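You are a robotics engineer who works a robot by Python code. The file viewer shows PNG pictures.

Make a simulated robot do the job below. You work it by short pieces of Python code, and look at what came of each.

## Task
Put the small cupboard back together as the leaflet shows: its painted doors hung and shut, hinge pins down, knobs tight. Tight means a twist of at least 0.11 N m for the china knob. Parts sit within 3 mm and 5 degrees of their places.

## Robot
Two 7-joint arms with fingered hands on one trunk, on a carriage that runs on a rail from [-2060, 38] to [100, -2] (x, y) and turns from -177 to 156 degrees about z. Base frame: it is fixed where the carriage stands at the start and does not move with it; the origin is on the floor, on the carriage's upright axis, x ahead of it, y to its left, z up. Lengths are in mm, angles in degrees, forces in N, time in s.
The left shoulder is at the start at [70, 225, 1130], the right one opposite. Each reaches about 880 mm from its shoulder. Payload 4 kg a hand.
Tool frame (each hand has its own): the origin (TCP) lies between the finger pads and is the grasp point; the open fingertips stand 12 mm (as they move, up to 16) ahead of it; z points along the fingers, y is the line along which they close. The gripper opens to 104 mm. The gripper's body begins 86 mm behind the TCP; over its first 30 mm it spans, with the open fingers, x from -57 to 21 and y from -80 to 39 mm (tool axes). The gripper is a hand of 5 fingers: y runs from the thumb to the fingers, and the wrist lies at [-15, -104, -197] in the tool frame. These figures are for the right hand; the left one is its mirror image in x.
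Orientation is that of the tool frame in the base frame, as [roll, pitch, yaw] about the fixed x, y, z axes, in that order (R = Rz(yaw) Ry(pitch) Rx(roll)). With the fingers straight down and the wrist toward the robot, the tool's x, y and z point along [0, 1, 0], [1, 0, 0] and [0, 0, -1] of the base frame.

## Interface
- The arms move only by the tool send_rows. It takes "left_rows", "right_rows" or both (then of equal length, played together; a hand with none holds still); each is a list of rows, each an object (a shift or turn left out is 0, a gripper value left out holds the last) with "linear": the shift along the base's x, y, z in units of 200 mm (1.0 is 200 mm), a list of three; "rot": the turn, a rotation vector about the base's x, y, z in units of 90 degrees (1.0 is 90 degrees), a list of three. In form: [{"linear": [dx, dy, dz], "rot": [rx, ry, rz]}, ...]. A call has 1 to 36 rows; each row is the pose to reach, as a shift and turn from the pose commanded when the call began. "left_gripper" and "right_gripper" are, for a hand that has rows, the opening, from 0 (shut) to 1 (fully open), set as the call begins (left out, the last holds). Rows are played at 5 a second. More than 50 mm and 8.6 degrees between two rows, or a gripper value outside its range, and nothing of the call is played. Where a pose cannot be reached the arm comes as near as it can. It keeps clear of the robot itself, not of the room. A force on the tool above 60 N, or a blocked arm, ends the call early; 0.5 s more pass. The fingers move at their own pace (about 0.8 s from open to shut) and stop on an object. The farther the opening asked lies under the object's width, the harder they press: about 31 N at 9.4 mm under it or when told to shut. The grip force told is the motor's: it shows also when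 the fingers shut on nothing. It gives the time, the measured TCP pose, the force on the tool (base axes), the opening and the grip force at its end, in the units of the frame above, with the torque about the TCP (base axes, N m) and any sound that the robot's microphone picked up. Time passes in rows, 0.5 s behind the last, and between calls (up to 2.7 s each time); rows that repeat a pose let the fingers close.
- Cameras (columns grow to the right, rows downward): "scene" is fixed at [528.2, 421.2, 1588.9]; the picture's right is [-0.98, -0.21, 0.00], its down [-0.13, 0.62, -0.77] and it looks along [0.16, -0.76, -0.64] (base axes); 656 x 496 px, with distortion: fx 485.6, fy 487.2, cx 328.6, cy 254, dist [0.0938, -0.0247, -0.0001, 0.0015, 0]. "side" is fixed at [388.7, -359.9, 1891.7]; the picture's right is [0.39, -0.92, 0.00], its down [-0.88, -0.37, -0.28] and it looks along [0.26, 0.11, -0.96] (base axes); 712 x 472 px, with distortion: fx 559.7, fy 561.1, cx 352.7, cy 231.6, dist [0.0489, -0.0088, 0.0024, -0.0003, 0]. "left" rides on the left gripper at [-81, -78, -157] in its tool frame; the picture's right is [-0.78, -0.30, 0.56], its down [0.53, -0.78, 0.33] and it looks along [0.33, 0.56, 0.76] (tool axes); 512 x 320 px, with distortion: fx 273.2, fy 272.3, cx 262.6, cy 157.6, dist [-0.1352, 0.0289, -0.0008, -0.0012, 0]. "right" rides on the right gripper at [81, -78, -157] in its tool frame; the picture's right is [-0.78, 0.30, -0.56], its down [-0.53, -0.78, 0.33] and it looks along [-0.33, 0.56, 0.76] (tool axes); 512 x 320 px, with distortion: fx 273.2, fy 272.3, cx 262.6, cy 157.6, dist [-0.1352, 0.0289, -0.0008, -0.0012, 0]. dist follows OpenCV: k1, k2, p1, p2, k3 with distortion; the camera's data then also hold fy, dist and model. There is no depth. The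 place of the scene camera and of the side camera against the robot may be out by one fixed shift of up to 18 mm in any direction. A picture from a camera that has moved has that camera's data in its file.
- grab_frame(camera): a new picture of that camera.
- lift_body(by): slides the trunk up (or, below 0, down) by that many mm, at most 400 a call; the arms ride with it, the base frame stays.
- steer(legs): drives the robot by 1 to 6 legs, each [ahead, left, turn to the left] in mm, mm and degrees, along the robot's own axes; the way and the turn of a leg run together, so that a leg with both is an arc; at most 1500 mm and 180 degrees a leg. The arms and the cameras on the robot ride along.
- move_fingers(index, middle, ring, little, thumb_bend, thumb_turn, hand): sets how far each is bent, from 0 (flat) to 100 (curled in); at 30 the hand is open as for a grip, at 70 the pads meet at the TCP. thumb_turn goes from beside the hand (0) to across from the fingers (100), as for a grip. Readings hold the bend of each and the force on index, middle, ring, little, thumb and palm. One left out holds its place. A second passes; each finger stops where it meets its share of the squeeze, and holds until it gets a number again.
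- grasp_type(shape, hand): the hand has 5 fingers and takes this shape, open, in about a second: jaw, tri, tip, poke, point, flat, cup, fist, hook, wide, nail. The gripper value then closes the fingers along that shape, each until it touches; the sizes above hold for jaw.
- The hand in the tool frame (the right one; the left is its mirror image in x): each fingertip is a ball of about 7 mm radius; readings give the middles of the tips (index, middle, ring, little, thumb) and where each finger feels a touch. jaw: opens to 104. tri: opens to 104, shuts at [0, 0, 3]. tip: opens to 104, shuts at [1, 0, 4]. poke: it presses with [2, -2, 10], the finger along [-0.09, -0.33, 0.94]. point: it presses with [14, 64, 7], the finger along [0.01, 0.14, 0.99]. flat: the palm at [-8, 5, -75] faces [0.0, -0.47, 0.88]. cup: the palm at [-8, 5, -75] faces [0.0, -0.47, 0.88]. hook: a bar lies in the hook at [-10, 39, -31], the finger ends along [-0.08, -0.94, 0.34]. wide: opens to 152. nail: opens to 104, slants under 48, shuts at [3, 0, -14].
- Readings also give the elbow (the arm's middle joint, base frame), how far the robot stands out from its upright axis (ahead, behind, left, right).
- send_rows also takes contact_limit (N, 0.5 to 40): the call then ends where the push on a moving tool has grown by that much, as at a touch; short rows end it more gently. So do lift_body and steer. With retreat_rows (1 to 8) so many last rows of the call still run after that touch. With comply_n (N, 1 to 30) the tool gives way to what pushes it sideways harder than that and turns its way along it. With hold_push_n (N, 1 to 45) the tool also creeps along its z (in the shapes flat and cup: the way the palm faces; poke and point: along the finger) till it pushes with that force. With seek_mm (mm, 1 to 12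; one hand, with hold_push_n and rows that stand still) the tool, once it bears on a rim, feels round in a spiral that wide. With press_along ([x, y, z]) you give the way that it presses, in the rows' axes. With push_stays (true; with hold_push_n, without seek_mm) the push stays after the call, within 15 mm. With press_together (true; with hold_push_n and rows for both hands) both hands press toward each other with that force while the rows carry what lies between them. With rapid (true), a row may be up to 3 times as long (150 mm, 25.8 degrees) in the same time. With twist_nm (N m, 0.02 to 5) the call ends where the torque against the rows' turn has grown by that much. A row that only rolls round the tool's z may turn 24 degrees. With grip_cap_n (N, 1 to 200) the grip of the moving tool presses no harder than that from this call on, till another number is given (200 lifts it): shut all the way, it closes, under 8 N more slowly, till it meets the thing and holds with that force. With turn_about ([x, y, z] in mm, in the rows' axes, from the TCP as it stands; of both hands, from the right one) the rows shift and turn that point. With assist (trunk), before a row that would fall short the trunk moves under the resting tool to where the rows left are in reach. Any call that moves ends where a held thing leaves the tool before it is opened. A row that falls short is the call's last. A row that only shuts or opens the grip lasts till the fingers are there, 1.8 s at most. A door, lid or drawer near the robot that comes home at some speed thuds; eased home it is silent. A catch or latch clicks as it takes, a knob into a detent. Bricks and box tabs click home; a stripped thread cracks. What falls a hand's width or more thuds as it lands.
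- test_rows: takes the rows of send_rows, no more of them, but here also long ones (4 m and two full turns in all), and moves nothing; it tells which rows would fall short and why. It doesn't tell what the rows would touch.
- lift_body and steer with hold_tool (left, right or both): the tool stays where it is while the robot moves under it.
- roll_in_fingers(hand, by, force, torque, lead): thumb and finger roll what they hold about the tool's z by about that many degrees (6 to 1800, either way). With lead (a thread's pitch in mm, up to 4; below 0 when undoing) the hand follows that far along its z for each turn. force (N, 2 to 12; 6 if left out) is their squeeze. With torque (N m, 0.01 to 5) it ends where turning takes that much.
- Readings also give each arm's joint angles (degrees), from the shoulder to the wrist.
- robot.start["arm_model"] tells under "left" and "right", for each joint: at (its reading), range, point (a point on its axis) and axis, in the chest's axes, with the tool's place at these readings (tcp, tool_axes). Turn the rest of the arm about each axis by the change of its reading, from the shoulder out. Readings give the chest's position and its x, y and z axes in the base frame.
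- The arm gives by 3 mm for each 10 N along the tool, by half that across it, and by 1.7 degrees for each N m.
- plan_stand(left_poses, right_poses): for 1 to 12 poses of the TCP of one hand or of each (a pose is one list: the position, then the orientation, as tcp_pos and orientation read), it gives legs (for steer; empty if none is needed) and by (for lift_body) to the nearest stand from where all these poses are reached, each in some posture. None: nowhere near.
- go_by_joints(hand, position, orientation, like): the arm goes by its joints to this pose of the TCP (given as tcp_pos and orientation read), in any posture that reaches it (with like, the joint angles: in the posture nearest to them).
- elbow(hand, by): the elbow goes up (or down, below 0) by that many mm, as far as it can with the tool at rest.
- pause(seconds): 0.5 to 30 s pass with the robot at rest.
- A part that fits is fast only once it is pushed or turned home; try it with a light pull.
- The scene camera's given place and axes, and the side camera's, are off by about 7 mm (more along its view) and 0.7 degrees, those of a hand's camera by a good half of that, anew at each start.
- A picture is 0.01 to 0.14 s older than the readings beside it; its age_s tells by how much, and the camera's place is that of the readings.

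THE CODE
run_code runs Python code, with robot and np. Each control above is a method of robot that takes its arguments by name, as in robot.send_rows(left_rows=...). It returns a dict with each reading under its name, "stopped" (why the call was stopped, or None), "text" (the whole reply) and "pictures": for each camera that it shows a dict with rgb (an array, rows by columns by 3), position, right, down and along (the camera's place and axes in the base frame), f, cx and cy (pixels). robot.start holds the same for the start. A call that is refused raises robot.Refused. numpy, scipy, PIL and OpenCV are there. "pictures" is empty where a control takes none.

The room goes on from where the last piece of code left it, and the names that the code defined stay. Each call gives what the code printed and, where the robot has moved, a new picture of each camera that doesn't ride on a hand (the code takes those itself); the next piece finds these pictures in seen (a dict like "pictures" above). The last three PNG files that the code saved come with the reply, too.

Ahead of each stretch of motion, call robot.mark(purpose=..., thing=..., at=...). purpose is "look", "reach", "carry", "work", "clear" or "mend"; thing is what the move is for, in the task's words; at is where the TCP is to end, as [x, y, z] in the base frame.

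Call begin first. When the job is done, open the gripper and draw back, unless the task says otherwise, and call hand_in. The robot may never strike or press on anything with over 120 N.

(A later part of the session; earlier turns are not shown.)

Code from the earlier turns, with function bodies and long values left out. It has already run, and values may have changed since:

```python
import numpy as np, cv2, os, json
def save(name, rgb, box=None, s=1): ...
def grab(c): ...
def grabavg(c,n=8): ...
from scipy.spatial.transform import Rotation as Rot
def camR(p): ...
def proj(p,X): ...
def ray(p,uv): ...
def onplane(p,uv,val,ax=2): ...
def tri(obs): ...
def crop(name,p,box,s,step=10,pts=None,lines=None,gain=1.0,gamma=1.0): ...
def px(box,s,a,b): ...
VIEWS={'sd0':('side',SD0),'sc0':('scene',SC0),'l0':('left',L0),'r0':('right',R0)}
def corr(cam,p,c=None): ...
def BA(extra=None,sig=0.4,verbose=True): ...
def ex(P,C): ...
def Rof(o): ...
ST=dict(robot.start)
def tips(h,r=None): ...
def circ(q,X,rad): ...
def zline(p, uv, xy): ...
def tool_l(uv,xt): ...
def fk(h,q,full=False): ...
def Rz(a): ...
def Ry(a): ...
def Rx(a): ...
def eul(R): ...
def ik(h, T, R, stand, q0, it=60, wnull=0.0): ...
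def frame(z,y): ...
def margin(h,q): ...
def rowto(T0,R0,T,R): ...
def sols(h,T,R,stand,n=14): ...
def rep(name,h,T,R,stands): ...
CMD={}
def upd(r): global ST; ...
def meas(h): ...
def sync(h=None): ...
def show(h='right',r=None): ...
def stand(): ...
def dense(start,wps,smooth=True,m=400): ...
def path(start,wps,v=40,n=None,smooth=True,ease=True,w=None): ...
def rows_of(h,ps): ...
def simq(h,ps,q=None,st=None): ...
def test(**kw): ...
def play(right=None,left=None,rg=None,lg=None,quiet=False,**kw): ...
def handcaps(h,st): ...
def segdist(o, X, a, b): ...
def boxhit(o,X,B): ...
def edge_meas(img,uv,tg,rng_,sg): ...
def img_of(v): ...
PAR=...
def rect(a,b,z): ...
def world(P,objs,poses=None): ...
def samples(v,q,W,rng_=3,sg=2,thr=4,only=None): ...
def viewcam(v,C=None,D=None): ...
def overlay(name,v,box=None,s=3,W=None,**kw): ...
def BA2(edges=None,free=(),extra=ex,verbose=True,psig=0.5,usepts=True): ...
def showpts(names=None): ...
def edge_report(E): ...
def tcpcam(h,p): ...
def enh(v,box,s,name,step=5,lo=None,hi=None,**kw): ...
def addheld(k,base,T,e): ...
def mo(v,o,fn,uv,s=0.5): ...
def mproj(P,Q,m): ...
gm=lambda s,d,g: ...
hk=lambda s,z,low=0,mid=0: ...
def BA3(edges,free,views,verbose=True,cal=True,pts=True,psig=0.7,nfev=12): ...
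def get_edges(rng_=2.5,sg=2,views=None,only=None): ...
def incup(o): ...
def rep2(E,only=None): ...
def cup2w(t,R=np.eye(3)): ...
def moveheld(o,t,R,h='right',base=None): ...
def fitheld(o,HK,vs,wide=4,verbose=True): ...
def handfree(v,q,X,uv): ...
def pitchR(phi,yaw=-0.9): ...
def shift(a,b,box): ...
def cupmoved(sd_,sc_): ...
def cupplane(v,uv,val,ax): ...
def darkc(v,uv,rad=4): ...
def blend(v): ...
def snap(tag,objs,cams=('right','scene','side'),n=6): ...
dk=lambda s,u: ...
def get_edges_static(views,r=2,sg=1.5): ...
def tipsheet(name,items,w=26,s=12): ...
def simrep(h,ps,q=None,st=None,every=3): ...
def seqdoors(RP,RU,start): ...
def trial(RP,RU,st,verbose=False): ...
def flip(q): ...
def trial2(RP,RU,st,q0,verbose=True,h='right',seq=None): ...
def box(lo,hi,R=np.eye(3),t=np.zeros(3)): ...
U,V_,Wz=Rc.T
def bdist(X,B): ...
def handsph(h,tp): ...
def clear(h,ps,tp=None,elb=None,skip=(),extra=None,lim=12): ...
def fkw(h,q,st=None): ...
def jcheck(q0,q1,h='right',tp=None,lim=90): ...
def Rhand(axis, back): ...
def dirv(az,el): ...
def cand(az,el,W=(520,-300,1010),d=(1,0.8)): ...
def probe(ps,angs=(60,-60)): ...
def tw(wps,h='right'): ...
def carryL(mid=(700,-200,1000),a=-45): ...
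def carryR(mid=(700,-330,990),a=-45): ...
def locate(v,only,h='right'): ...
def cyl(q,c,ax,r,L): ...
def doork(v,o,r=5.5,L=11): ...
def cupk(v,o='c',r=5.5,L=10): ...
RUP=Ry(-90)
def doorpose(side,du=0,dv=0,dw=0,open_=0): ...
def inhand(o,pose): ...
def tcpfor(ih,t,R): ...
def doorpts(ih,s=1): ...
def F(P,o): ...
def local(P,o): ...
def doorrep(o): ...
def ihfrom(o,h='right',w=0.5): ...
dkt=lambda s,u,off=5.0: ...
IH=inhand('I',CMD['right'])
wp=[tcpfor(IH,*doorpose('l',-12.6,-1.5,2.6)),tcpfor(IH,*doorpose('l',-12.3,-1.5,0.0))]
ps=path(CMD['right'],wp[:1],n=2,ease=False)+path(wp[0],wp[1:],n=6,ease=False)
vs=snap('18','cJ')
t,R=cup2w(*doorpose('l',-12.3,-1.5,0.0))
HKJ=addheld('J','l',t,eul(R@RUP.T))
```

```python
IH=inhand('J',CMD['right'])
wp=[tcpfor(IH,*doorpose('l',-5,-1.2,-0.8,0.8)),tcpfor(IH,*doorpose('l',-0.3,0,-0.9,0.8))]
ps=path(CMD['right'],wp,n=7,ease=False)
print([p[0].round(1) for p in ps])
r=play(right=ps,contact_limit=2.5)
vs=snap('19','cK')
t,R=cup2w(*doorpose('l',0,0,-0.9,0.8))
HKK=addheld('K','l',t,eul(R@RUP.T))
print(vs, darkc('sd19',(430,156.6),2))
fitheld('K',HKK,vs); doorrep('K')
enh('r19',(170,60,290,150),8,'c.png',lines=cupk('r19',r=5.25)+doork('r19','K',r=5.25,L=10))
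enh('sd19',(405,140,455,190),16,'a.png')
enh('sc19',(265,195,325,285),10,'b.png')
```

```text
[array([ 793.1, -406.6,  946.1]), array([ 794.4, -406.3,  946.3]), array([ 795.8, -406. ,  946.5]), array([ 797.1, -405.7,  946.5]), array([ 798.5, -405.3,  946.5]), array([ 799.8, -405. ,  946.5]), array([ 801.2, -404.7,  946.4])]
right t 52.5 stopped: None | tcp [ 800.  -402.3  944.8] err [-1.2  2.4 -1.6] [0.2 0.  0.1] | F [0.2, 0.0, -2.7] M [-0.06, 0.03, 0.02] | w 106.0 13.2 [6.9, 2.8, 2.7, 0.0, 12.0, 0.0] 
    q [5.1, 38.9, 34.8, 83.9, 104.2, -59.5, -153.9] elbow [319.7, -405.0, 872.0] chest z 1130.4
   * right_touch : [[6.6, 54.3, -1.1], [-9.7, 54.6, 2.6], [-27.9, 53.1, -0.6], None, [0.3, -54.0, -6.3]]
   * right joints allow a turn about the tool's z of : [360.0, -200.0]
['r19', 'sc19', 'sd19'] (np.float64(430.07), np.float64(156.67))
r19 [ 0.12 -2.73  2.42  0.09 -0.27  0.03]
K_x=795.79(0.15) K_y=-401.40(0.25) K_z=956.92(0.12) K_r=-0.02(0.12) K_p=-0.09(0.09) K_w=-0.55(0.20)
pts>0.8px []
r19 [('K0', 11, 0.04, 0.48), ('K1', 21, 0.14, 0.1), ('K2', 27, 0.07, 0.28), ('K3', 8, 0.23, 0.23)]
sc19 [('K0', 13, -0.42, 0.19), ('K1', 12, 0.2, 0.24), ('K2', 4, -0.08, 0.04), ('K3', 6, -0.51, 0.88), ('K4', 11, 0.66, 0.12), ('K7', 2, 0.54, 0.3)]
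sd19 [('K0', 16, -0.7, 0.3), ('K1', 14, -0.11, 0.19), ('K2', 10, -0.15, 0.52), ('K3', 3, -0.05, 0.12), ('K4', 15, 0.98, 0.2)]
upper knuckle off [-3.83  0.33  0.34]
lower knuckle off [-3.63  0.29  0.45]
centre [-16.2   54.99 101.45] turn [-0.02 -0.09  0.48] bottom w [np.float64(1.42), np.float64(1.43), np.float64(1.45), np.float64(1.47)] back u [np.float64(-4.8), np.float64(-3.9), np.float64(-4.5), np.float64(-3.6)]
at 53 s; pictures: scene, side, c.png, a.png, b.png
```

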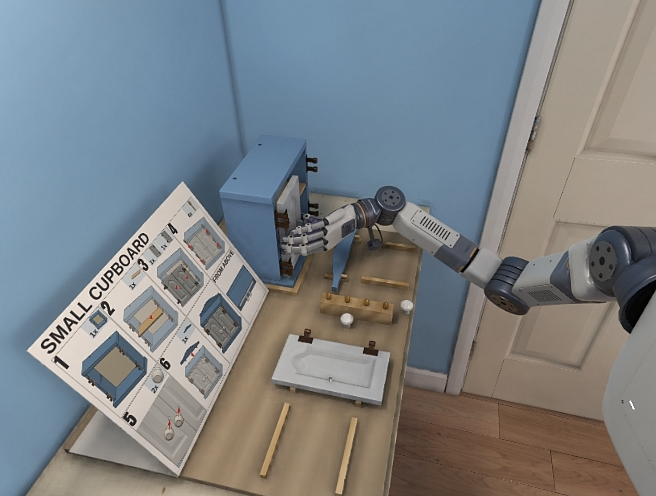

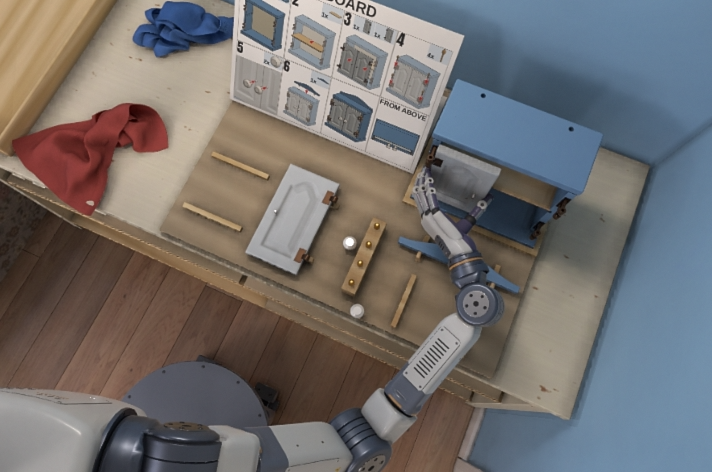

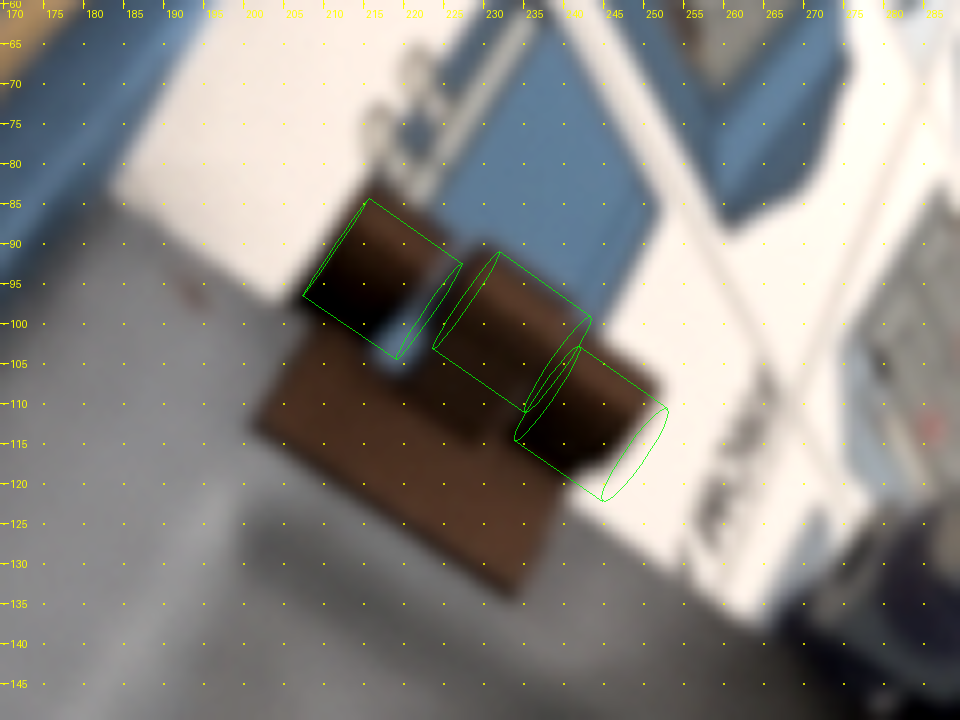

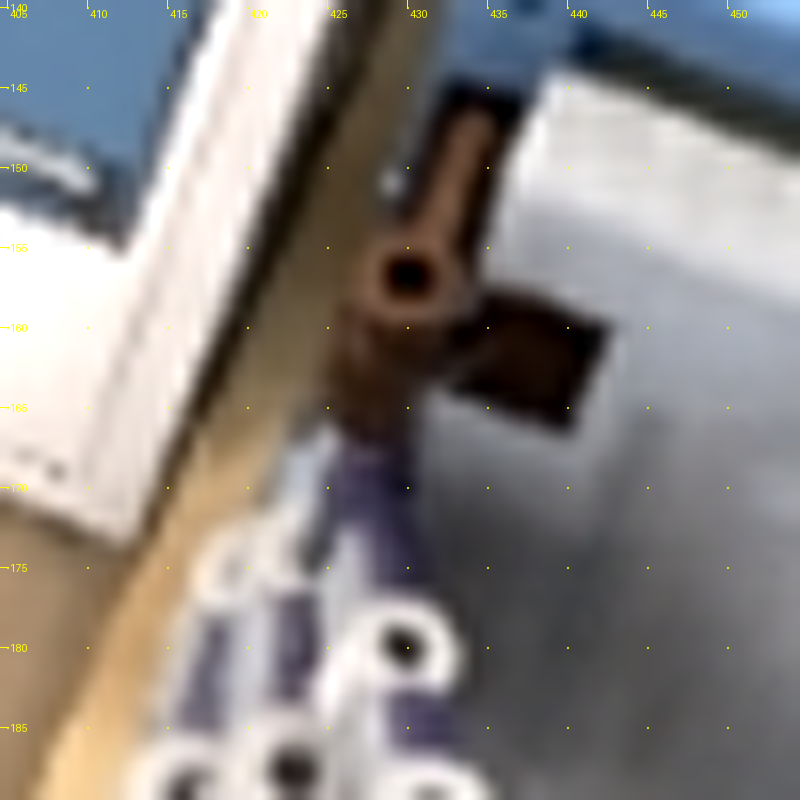

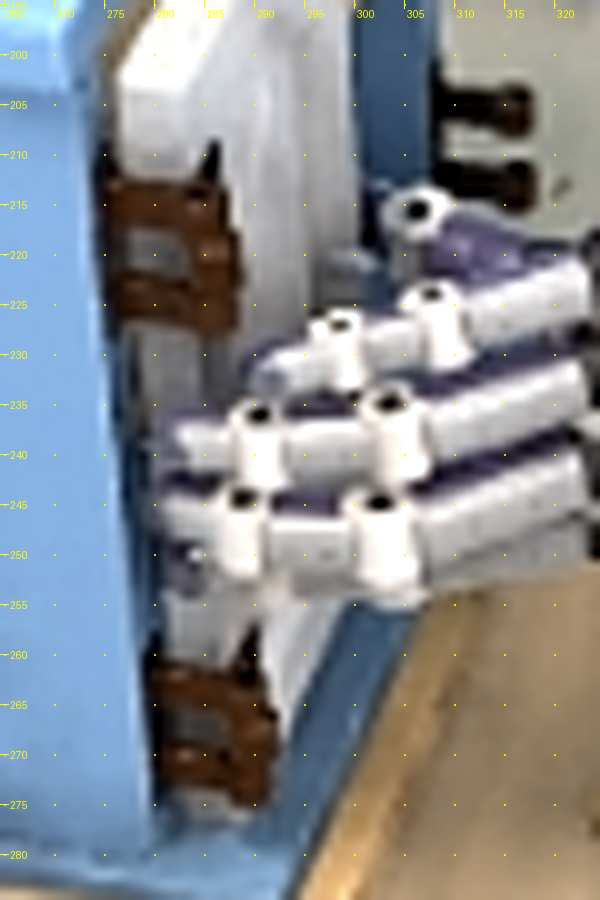

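```python
def ncc(va,vb,box,g=(0,0),rad=3,up=8):
    import cv2
    A=VIEWS[va][1]['rgb'].astype(np.float32).mean(2) if isinstance(va,str) else va.astype(np.float32).mean(2)
    B=VIEWS[vb][1]['rgb'].astype(np.float32).mean(2) if isinstance(vb,str) else vb.astype(np.float32).mean(2)
    x0,y0,x1,y1=box; gx,gy=int(round(g[0])),int(round(g[1]))
    a=cv2.resize(A[y0-3:y1+3,x0-3:x1+3],None,fx=up,fy=up,interpolation=cv2.INTER_CUBIC)[3*up:-3*up,3*up:-3*up]
    b=cv2.resize(B[y0+gy-rad-3:y1+gy+rad+3,x0+gx-rad-3:x1+gx+rad+3],None,fx=up,fy=up,interpolation=cv2.INTER_CUBIC)[3*up:-3*up,3*up:-3*up]
    m=cv2.matchTemplate(b,a,cv2.TM_CCOEFF_NORMED); _,mx,_,loc=cv2.minMaxLoc(m)
    return np.array([gx-rad+loc[0]/up,gy-rad+loc[1]/up]),round(mx,3)
d,_=ncc('sd18','sd19',(436,161,446,174),(0,-4)); print(d,_)
hole=np.array([428.52,164.97])+d
for w in(181.77-11.5-0.5,181.77-11.5+0.5): print(w,cupplane('sd19',hole,w,2)-[PAR['hu'],PAR['hv'],0])
print('body',cupplane('sd19',(430.07,156.67),181.77,2)-[PAR['hu'],PAR['hv'],0])
print(ncc('sc18','sc19',(284,196,300,208),(-4,0)),ncc('sc18','sc19',(288,230,315,252),(-4,0)))
enh('sc19',(270,205,300,235),24,'a.png',lines=cupk('sc19',r=5.25)+doork('sc19','K',r=5.25,L=10),hi=150)
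enh('sc19',(272,252,302,282),24,'b.png',lines=cupk('sc19',r=5.25)+doork('sc19','K',r=5.25,L=10),hi=150)
```

```text
[ 0.125 -5.   ] 0.995
169.77 [ -0.96417012   0.75876554 169.8       ]
170.77 [ -1.46417012   0.75876554 170.8       ]
body [  0.03582988   0.35876554 181.8       ]
(array([-4.5,  0.5]), 0.942) (array([-4.125,  0.125]), 0.966)
at 53 s; pictures: a.png, b.png
```

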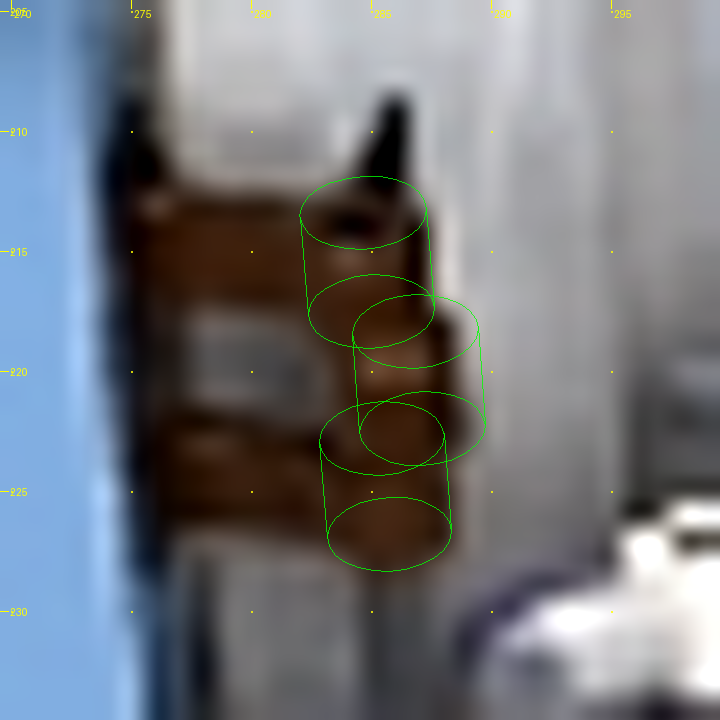

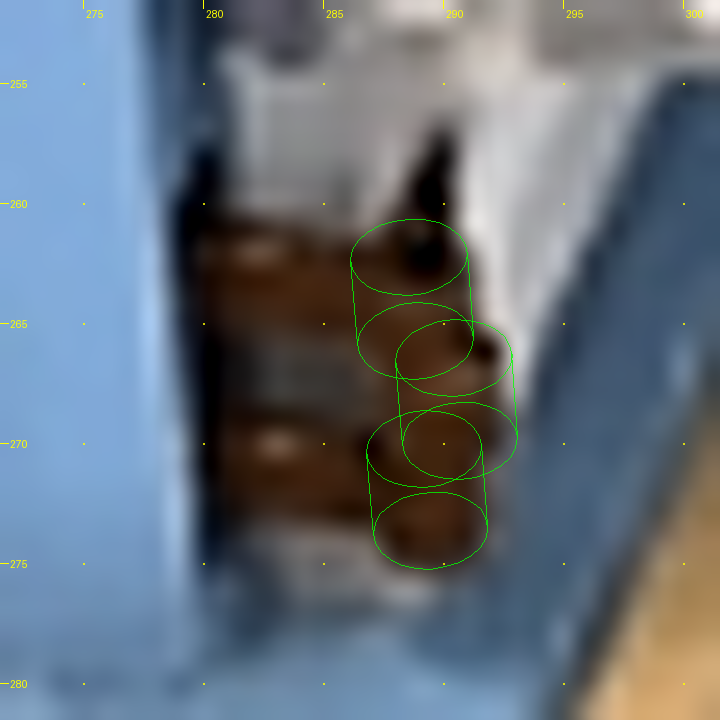

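```python
T0,R0=CMD['right']
T1=T0+2.2*U-0.4*V_-0.8*Wz
ps=path((T0,R0),[(T1,Rz(-0.5)@Rot.from_rotvec(np.radians(-0.15)*V_).as_matrix()@R0)],n=3,ease=False)
r=play(right=ps,contact_limit=2.5)
vs=snap('20','cL')
t,R=cup2w(*doorpose('l',0,0,-0.9,0.5))
HKL=addheld('L','l',t,eul(R@RUP.T))
fitheld('L',HKL,vs); doorrep('L')
d,_=ncc('sd18','sd20',(436,161,446,174),(0,-5)); print(d,_)
hole=np.array([428.52,164.97])+d
for w in(181.77-11.5-0.5,181.77-11.5+0.5): print(w,cupplane('sd20',hole,w,2)-[PAR['hu'],PAR['hv'],0])
enh('sc20',(270,205,300,235),24,'a.png',lines=cupk('sc20',r=5.25),hi=150)
enh('sc20',(272,252,302,282),24,'b.png',lines=cupk('sc20',r=5.25),hi=150)
enh('r20',(190,70,270,140),11,'c.png')
```

```text
right t 53.9 stopped: stopped in row 3 (right hand): the force on the tool changed by as much as was asked; the commanded pose now lies on the row's line, as far along as the tool got | tcp [ 804.  -404.6  943.7] err [ 0.6  0.5 -1.9] [0.2 0.1 0.1] | F [0.6, -0.2, -2.7] M [-0.07, 0.01, 0.0] | w 105.4 14.3 [7.7, 3.2, 2.3, 0.0, 12.7, 0.0] 
    q [5.5, 38.9, 34.6, 83.6, 103.8, -59.1, -153.8] elbow [319.6, -407.3, 876.5] chest z 1130.4
   * right_touch : [[6.9, 54.1, -0.8], [-11.2, 54.5, 3.0], [-27.7, 54.3, -1.3], None, [0.4, -53.9, -6.6]]
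   * right joints allow a turn about the tool's z of : [360.0, -210.0]
   * stopped in row 3 (right hand) : the force on the tool changed by as much as was asked; the commanded pose now lies on the row's line, as far along as the tool got
r20 [ 1.61 -0.89  0.29  0.07 -0.19 -0.08]
L_x=797.39(0.18) L_y=-402.36(0.24) L_z=959.10(0.12) L_r=0.19(0.12) L_p=-0.51(0.10) L_w=-0.05(0.22)
pts>0.8px []
r20 [('L0', 9, -0.31, 0.69), ('L1', 23, 0.07, 0.25), ('L2', 45, -0.1, 0.3), ('L3', 7, 0.04, 0.19)]
sc20 [('L0', 13, -0.77, 0.72), ('L1', 12, 0.04, 0.37), ('L2', 2, -0.16, 0.12), ('L3', 3, -0.69, 0.67)]
sd20 [('L0', 16, -0.86, 0.56), ('L1', 14, -0.07, 0.22), ('L2', 9, -0.1, 0.65), ('L3', 3, -0.06, 0.05), ('L4', 14, 0.92, 0.38)]
upper knuckle off [-3.21 -0.93  2.69]
lower knuckle off [-2.09 -0.49  2.8 ]
centre [-14.59  54.05 103.64] turn [ 0.19 -0.51  0.98] bottom w [np.float64(3.8), np.float64(3.91), np.float64(3.45), np.float64(3.55)] back u [np.float64(-4.4), np.float64(-2.5), np.float64(-2.6), np.float64(-0.8)]
[ 1.25  -5.875] 0.992
169.77 [  1.23582988  -0.34123446 169.8       ]
170.77 [  0.83582988  -0.44123446 170.8       ]
at 54 s; pictures: scene, side, a.png, b.png, c.png
```

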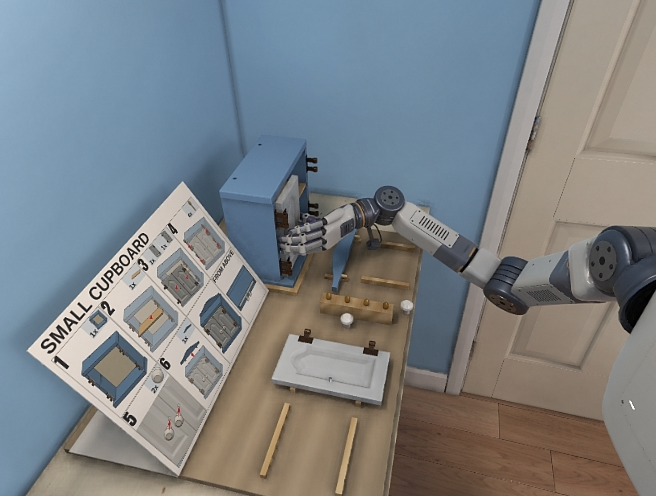

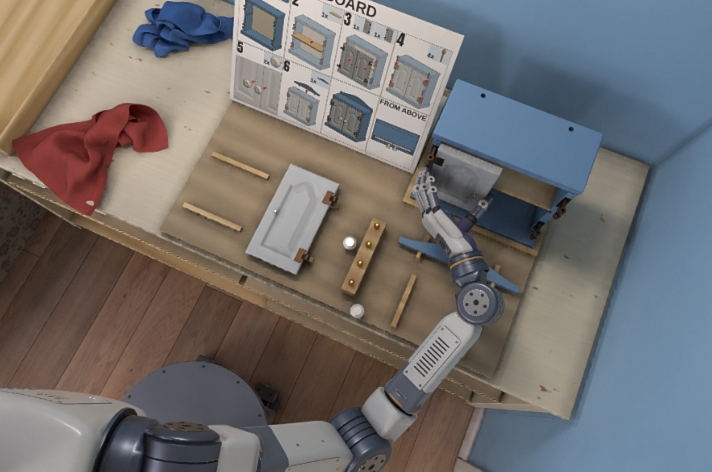

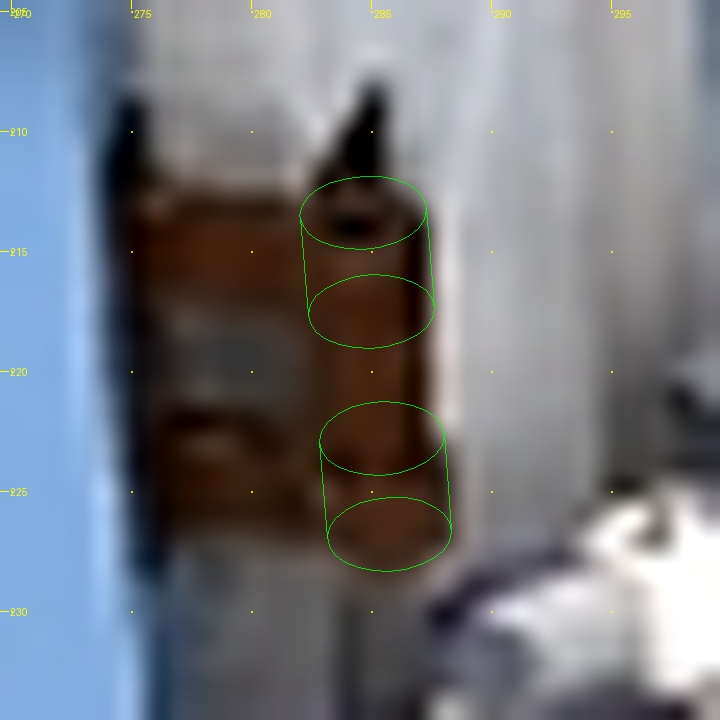

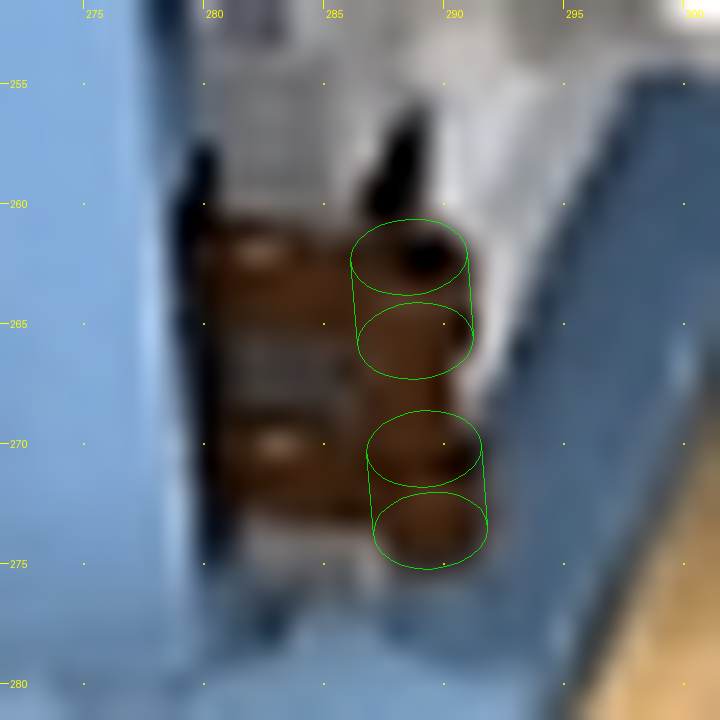

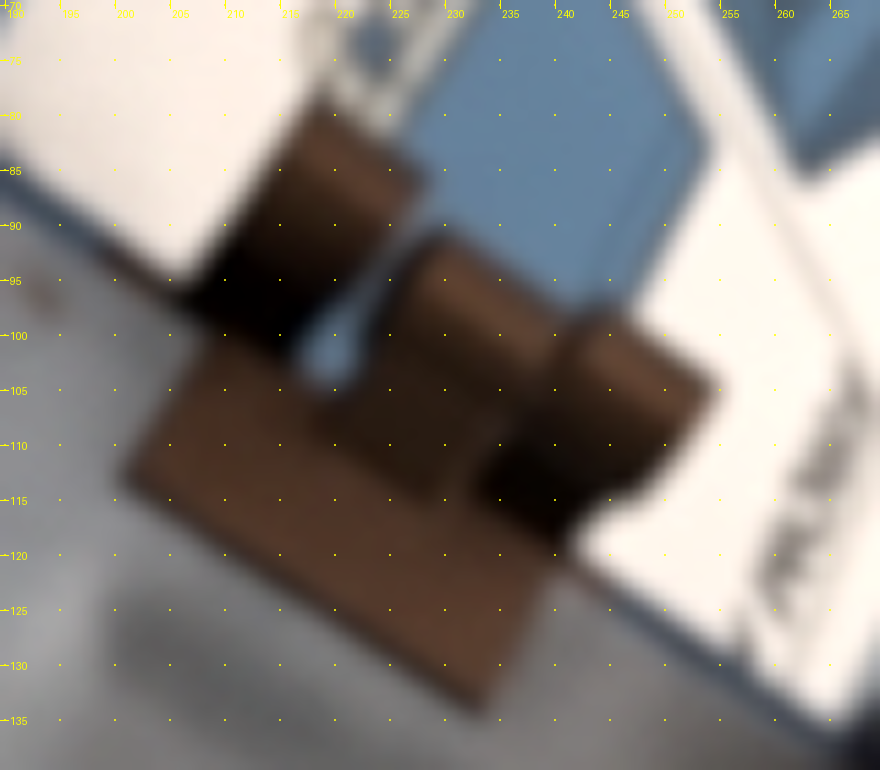

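```python
T0,R0=CMD['right']
T1=T0-1.2*U+1.4*V_-0.6*Wz
ps=path((T0,R0),[(T1,Rot.from_rotvec(np.radians(0.5)*U+np.radians(0.2)*V_).as_matrix()@R0)],n=2,ease=False)
r=play(right=ps)
def hingelook(tag):
    vs=snap(tag,'c')
    d,_=ncc('sd18','sd'+tag,(436,161,446,174),(0,-5)); print(d,_)
    hole=np.array([428.52,164.97])+d
    print('upper by side cam',cupplane('sd'+tag,hole,170.3,2)-cupplane('sd'+tag,darkc('sd'+tag,(430,156.6),2),181.77,2))
    enh('sc'+tag,(270,205,300,235),24,'a.png',lines=cupk('sc'+tag,r=5.25),hi=150)
    enh('sc'+tag,(272,252,302,282),24,'b.png',lines=cupk('sc'+tag,r=5.25),hi=150)
    enh('r'+tag,(190,70,270,140),11,'c.png')
hingelook('21')
```

```text
right t 54.7 stopped: None | tcp [ 803.1 -403.2  944.7] err [ 0.3 -0.   1.6] [-0.1 -0.  -0.1] | F [-0.4, -1.7, -0.7] M [-0.08, 0.02, 0.0] | w 105.4 13.6 [7.0, 2.6, 2.1, 0.1, 13.0, 0.0] 
    q [5.3, 38.6, 34.7, 84.0, 103.8, -58.9, -153.4] elbow [319.9, -405.1, 872.3] chest z 1130.5
   * right_touch : [[6.5, 53.7, -1.9], [-10.7, 52.8, 3.0], [-28.2, 53.1, -0.8], None, [-0.7, -54.1, -6.3]]
   * right joints allow a turn about the tool's z of : [360.0, -210.0]
[ 0.875 -5.125] 0.995
upper by side cam [ -0.6  -0.7 -11.5]
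at 55 s; pictures: scene, side, a.png, b.png, c.png
```

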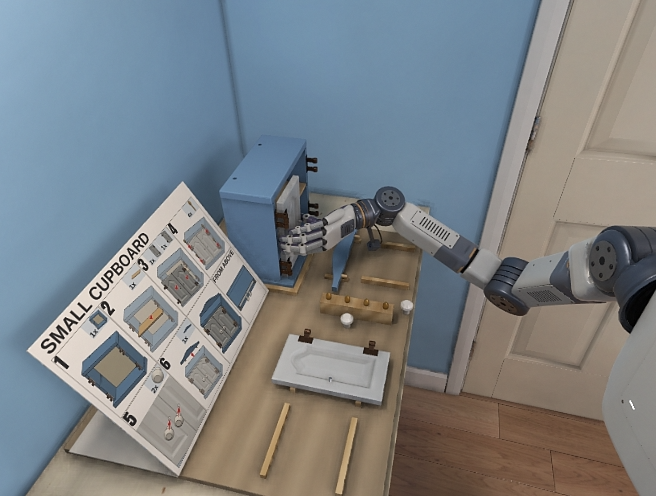

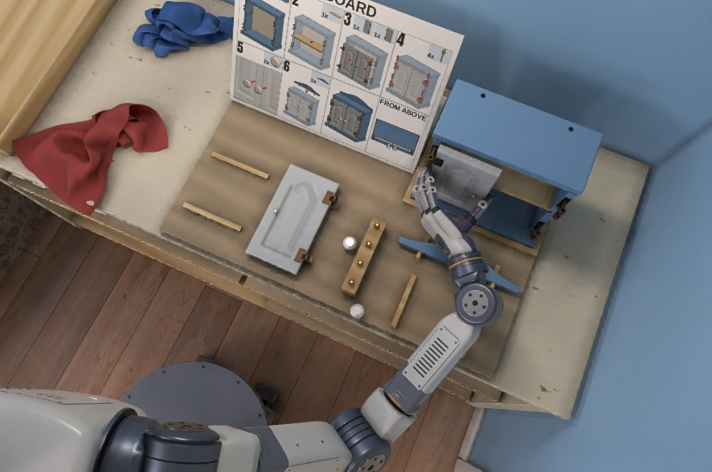

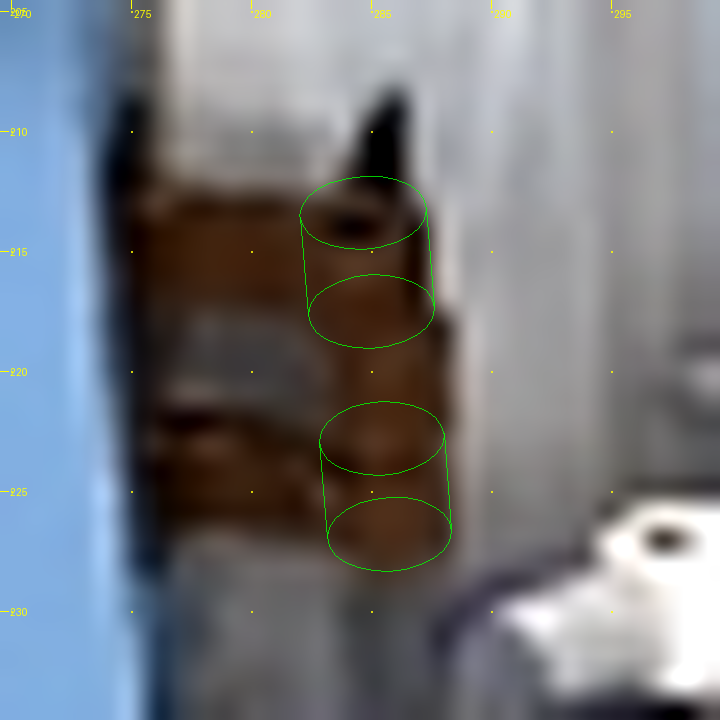

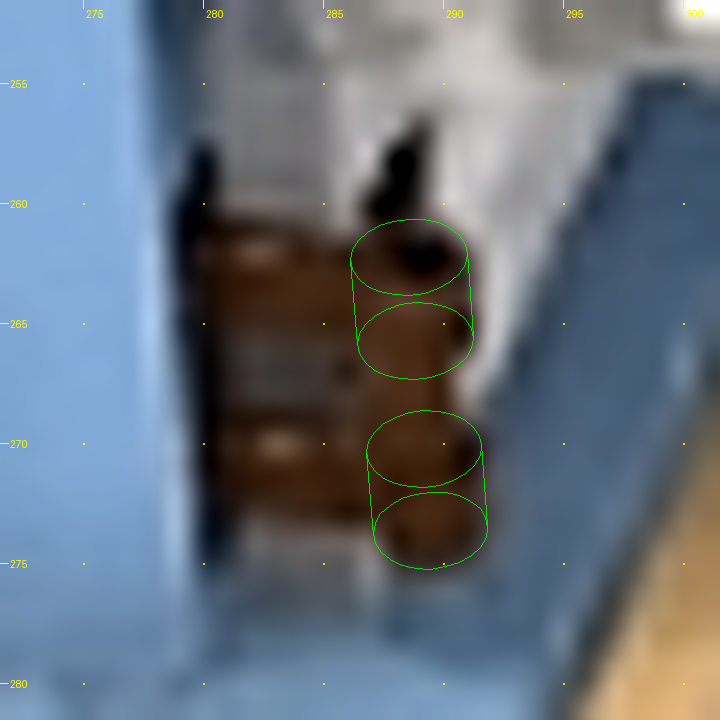

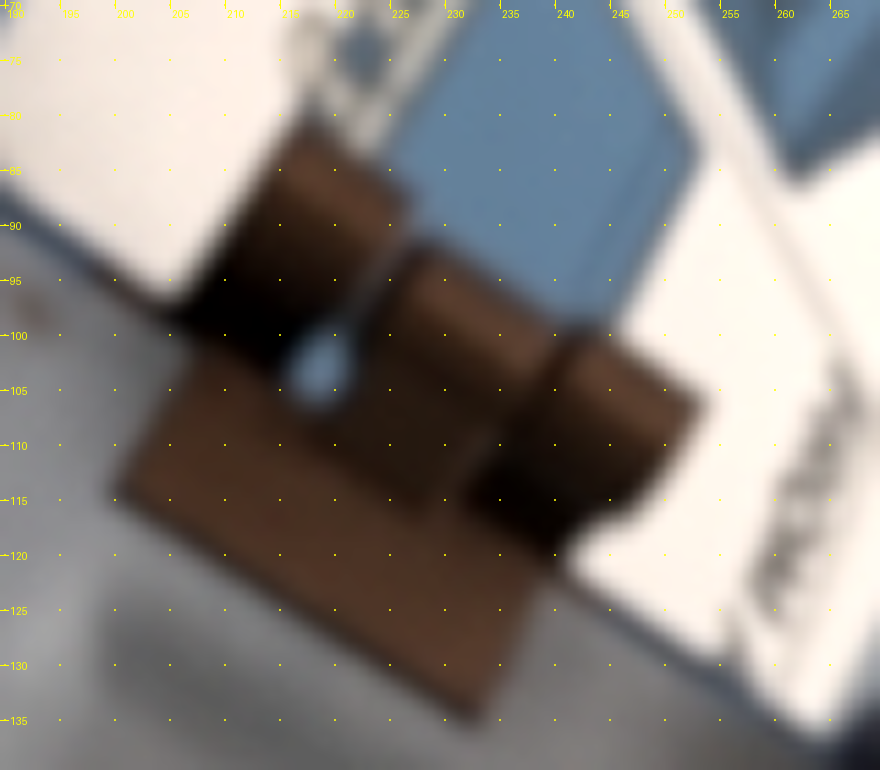

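```python
T0,R0=CMD['right']
R1=Rot.from_rotvec(np.radians(0.8)*V_).as_matrix()@R0
ps=[(T0+1.3*Wz,R0),(T0+1.3*Wz+0.6*V_,R1),(T0+0.9*Wz+0.6*V_,R1)]
r=play(right=ps)
hingelook('22')
```

```text
right t 55.5 stopped: None | tcp [ 802.8 -402.   945.1] err [-0.   0.6  1.1] [-0.5 -0.1 -0.3] | F [0.0, -2.6, -2.8] M [-0.07, 0.0, -0.06] | w 105.0 13.6 [6.9, 2.5, 1.9, 0.0, 13.3, 0.0] 
    q [5.0, 39.2, 34.4, 84.7, 103.1, -58.6, -151.9] elbow [317.9, -408.4, 878.0] chest z 1130.4
   * right_touch : [[7.5, 52.9, -1.5], [-11.1, 53.3, 2.7], [-27.1, 52.8, -0.6], None, [-0.4, -54.3, -7.4]]
   * right joints allow a turn about the tool's z of : [360.0, -200.0]
[ 0.625 -5.75 ] 0.994
upper by side cam [  0.3   0.1 -11.5]
at 56 s; pictures: scene, side, a.png, b.png, c.png
```

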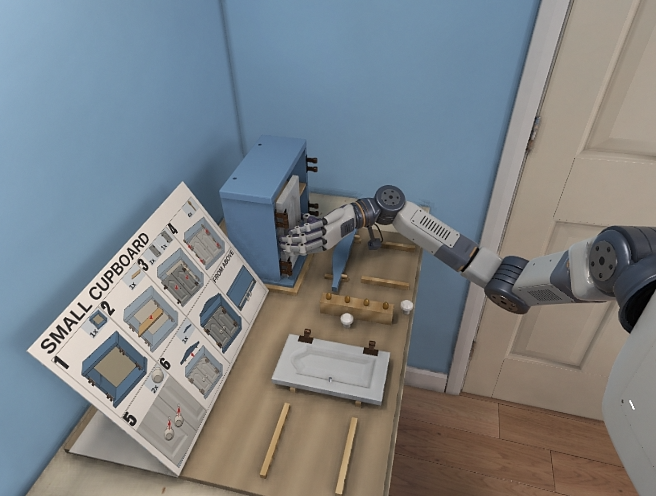

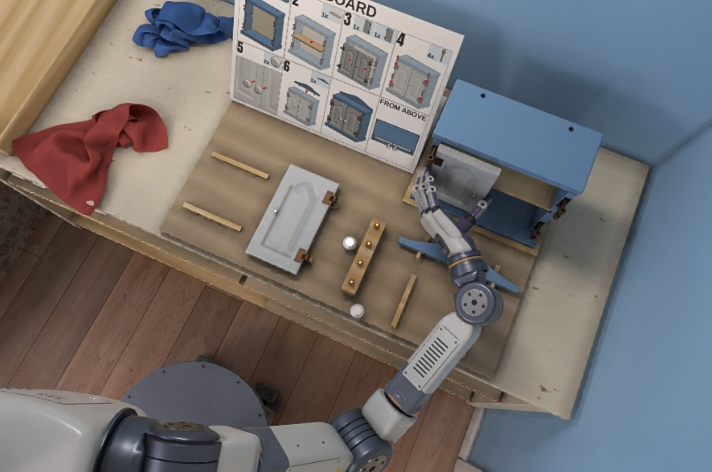

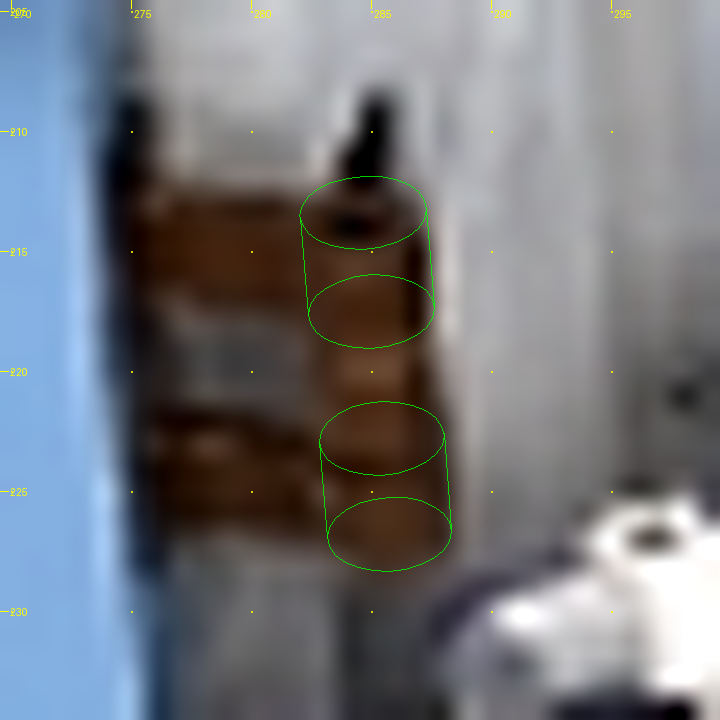

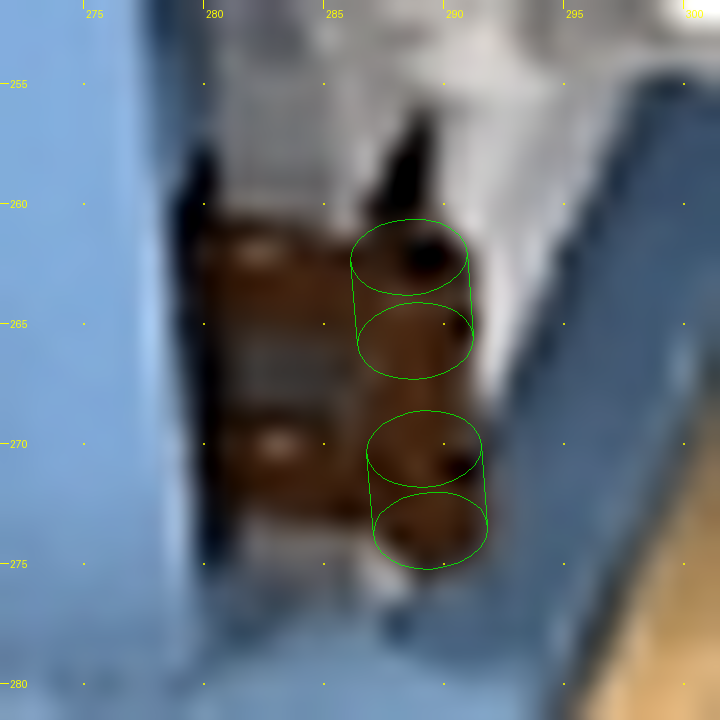

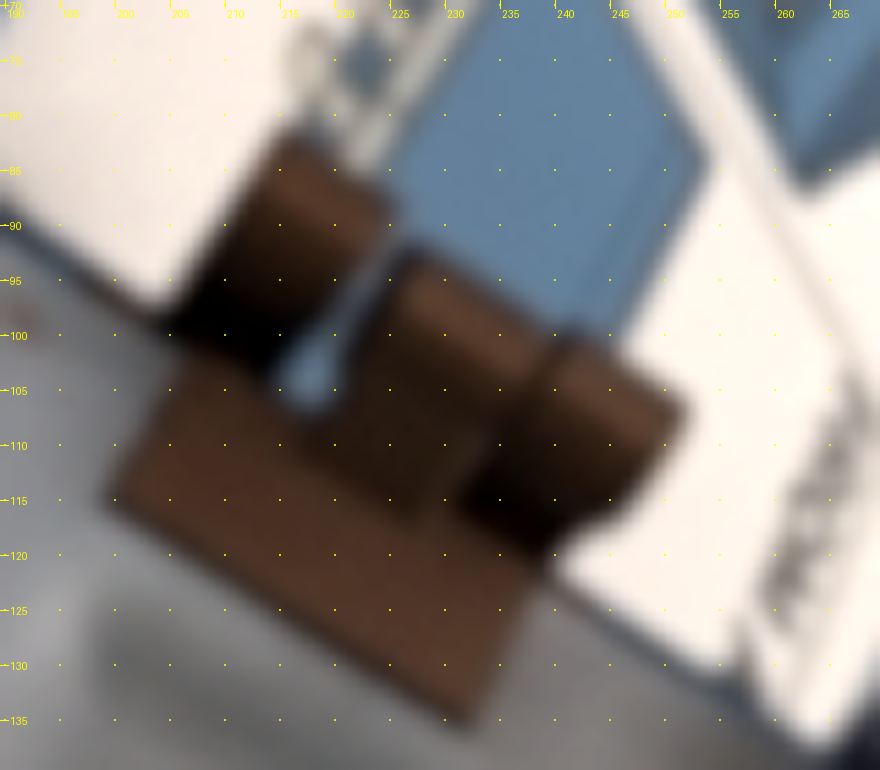

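```python
T0,R0=CMD['right']
R1=Rot.from_rotvec(np.radians(0.4)*V_).as_matrix()@R0
ps=[(T0-0.7*U,R1),(T0-0.7*U-0.3*Wz-0.2*V_,R1)]
r=play(right=ps)
hingelook('23')
```

```text
right t 56.2 stopped: None | tcp [ 801.  -402.4  945.6] err [-1.1  0.4  1.9] [-0.3  0.3 -0.2] | F [1.0, -2.2, -2.8] M [-0.07, -0.01, -0.08] | w 104.9 14.3 [6.9, 2.5, 2.0, 0.0, 13.1, 0.0] 
    q [4.6, 39.3, 34.5, 85.0, 102.9, -58.5, -150.9] elbow [316.8, -409.4, 876.7] chest z 1130.4
   * right_touch : [[6.4, 53.1, 0.0], [-12.3, 53.2, 2.8], [-28.2, 53.0, -1.1], None, [0.0, -54.8, -6.0]]
   * right joints allow a turn about the tool's z of : [360.0, -200.0]
[ 0.375 -4.875] 0.993
upper by side cam [ -1.3  -0.1 -11.5]
at 56 s; pictures: scene, side, a.png, b.png, c.png
```

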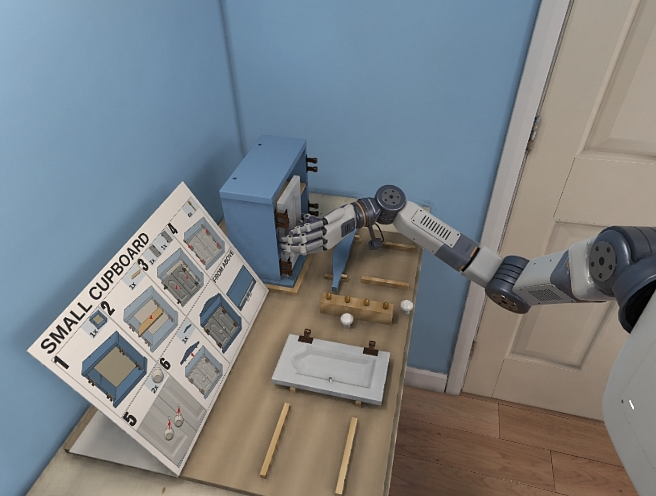

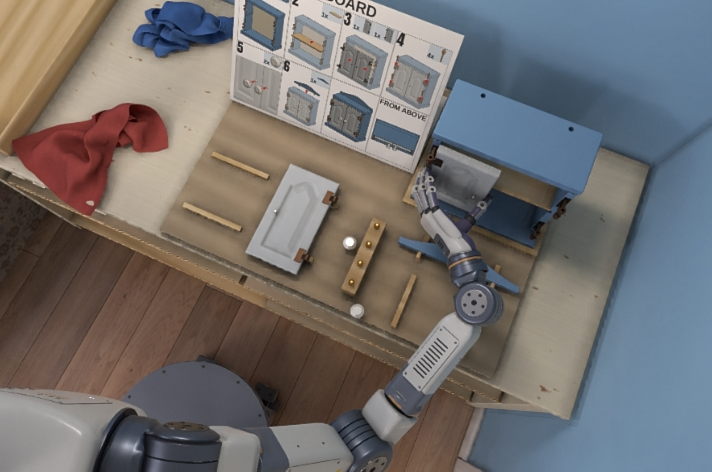

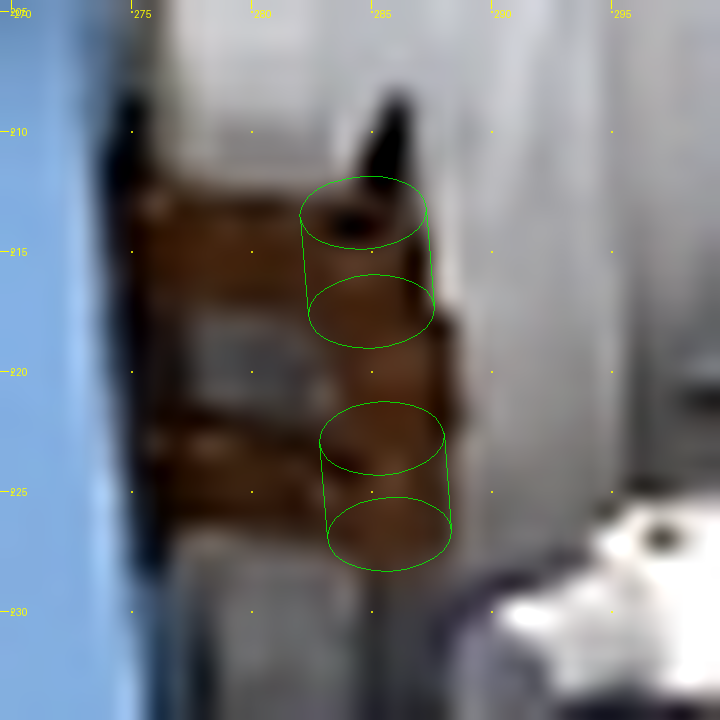

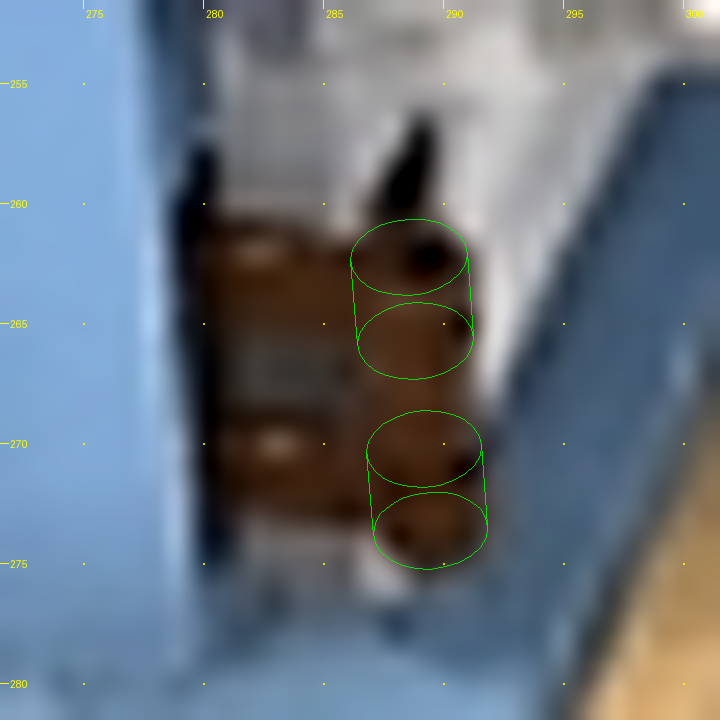

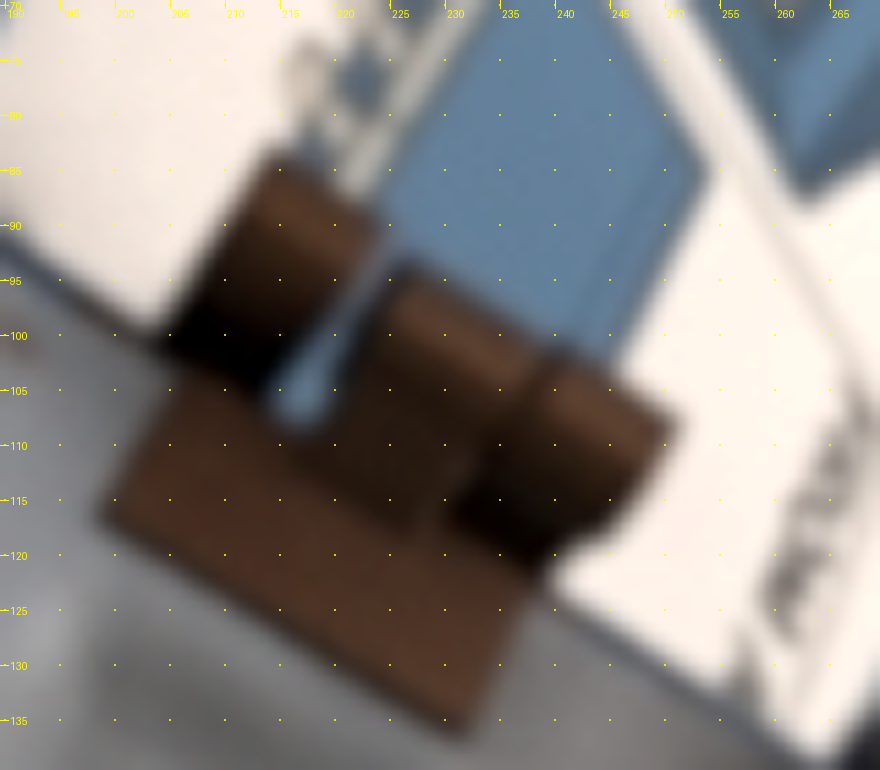

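```python
T0,R0=CMD['right']
R1=Rot.from_rotvec(np.radians(0.9)*V_-np.radians(0.25)*U).as_matrix()@R0
Ta=T0-1.5*V_
ps=[(Ta,R0),(Ta-0.5*U,R1),(Ta-0.5*U,R1),(T0-0.4*U-0.2*V_-0.3*Wz,R1)]
r=play(right=ps)
hingelook('24')
```

```text
right t 57.1 stopped: None | tcp [ 800.9 -402.8  945.4] err [-0.8  0.2  2. ] [-0.2  0.  -0.4] | F [0.5, 0.3, -1.9] M [-0.03, 0.02, -0.01] | w 104.9 14.2 [7.5, 2.9, 2.1, 0.1, 12.4, 0.1] 
    q [4.5, 39.8, 34.3, 85.0, 102.5, -58.6, -150.1] elbow [316.5, -411.8, 877.1] chest z 1130.4
   * right_touch : [[6.0, 53.1, 0.2], [-10.4, 52.5, 3.2], [-28.2, 53.4, -0.8], None, [-0.1, -53.6, -5.2]]
   * right joints allow a turn about the tool's z of : [360.0, -200.0]
[ 1.  -5.5] 0.984
upper by side cam [  0.2  -0.6 -11.5]
at 57 s; pictures: scene, side, a.png, b.png, c.png
```

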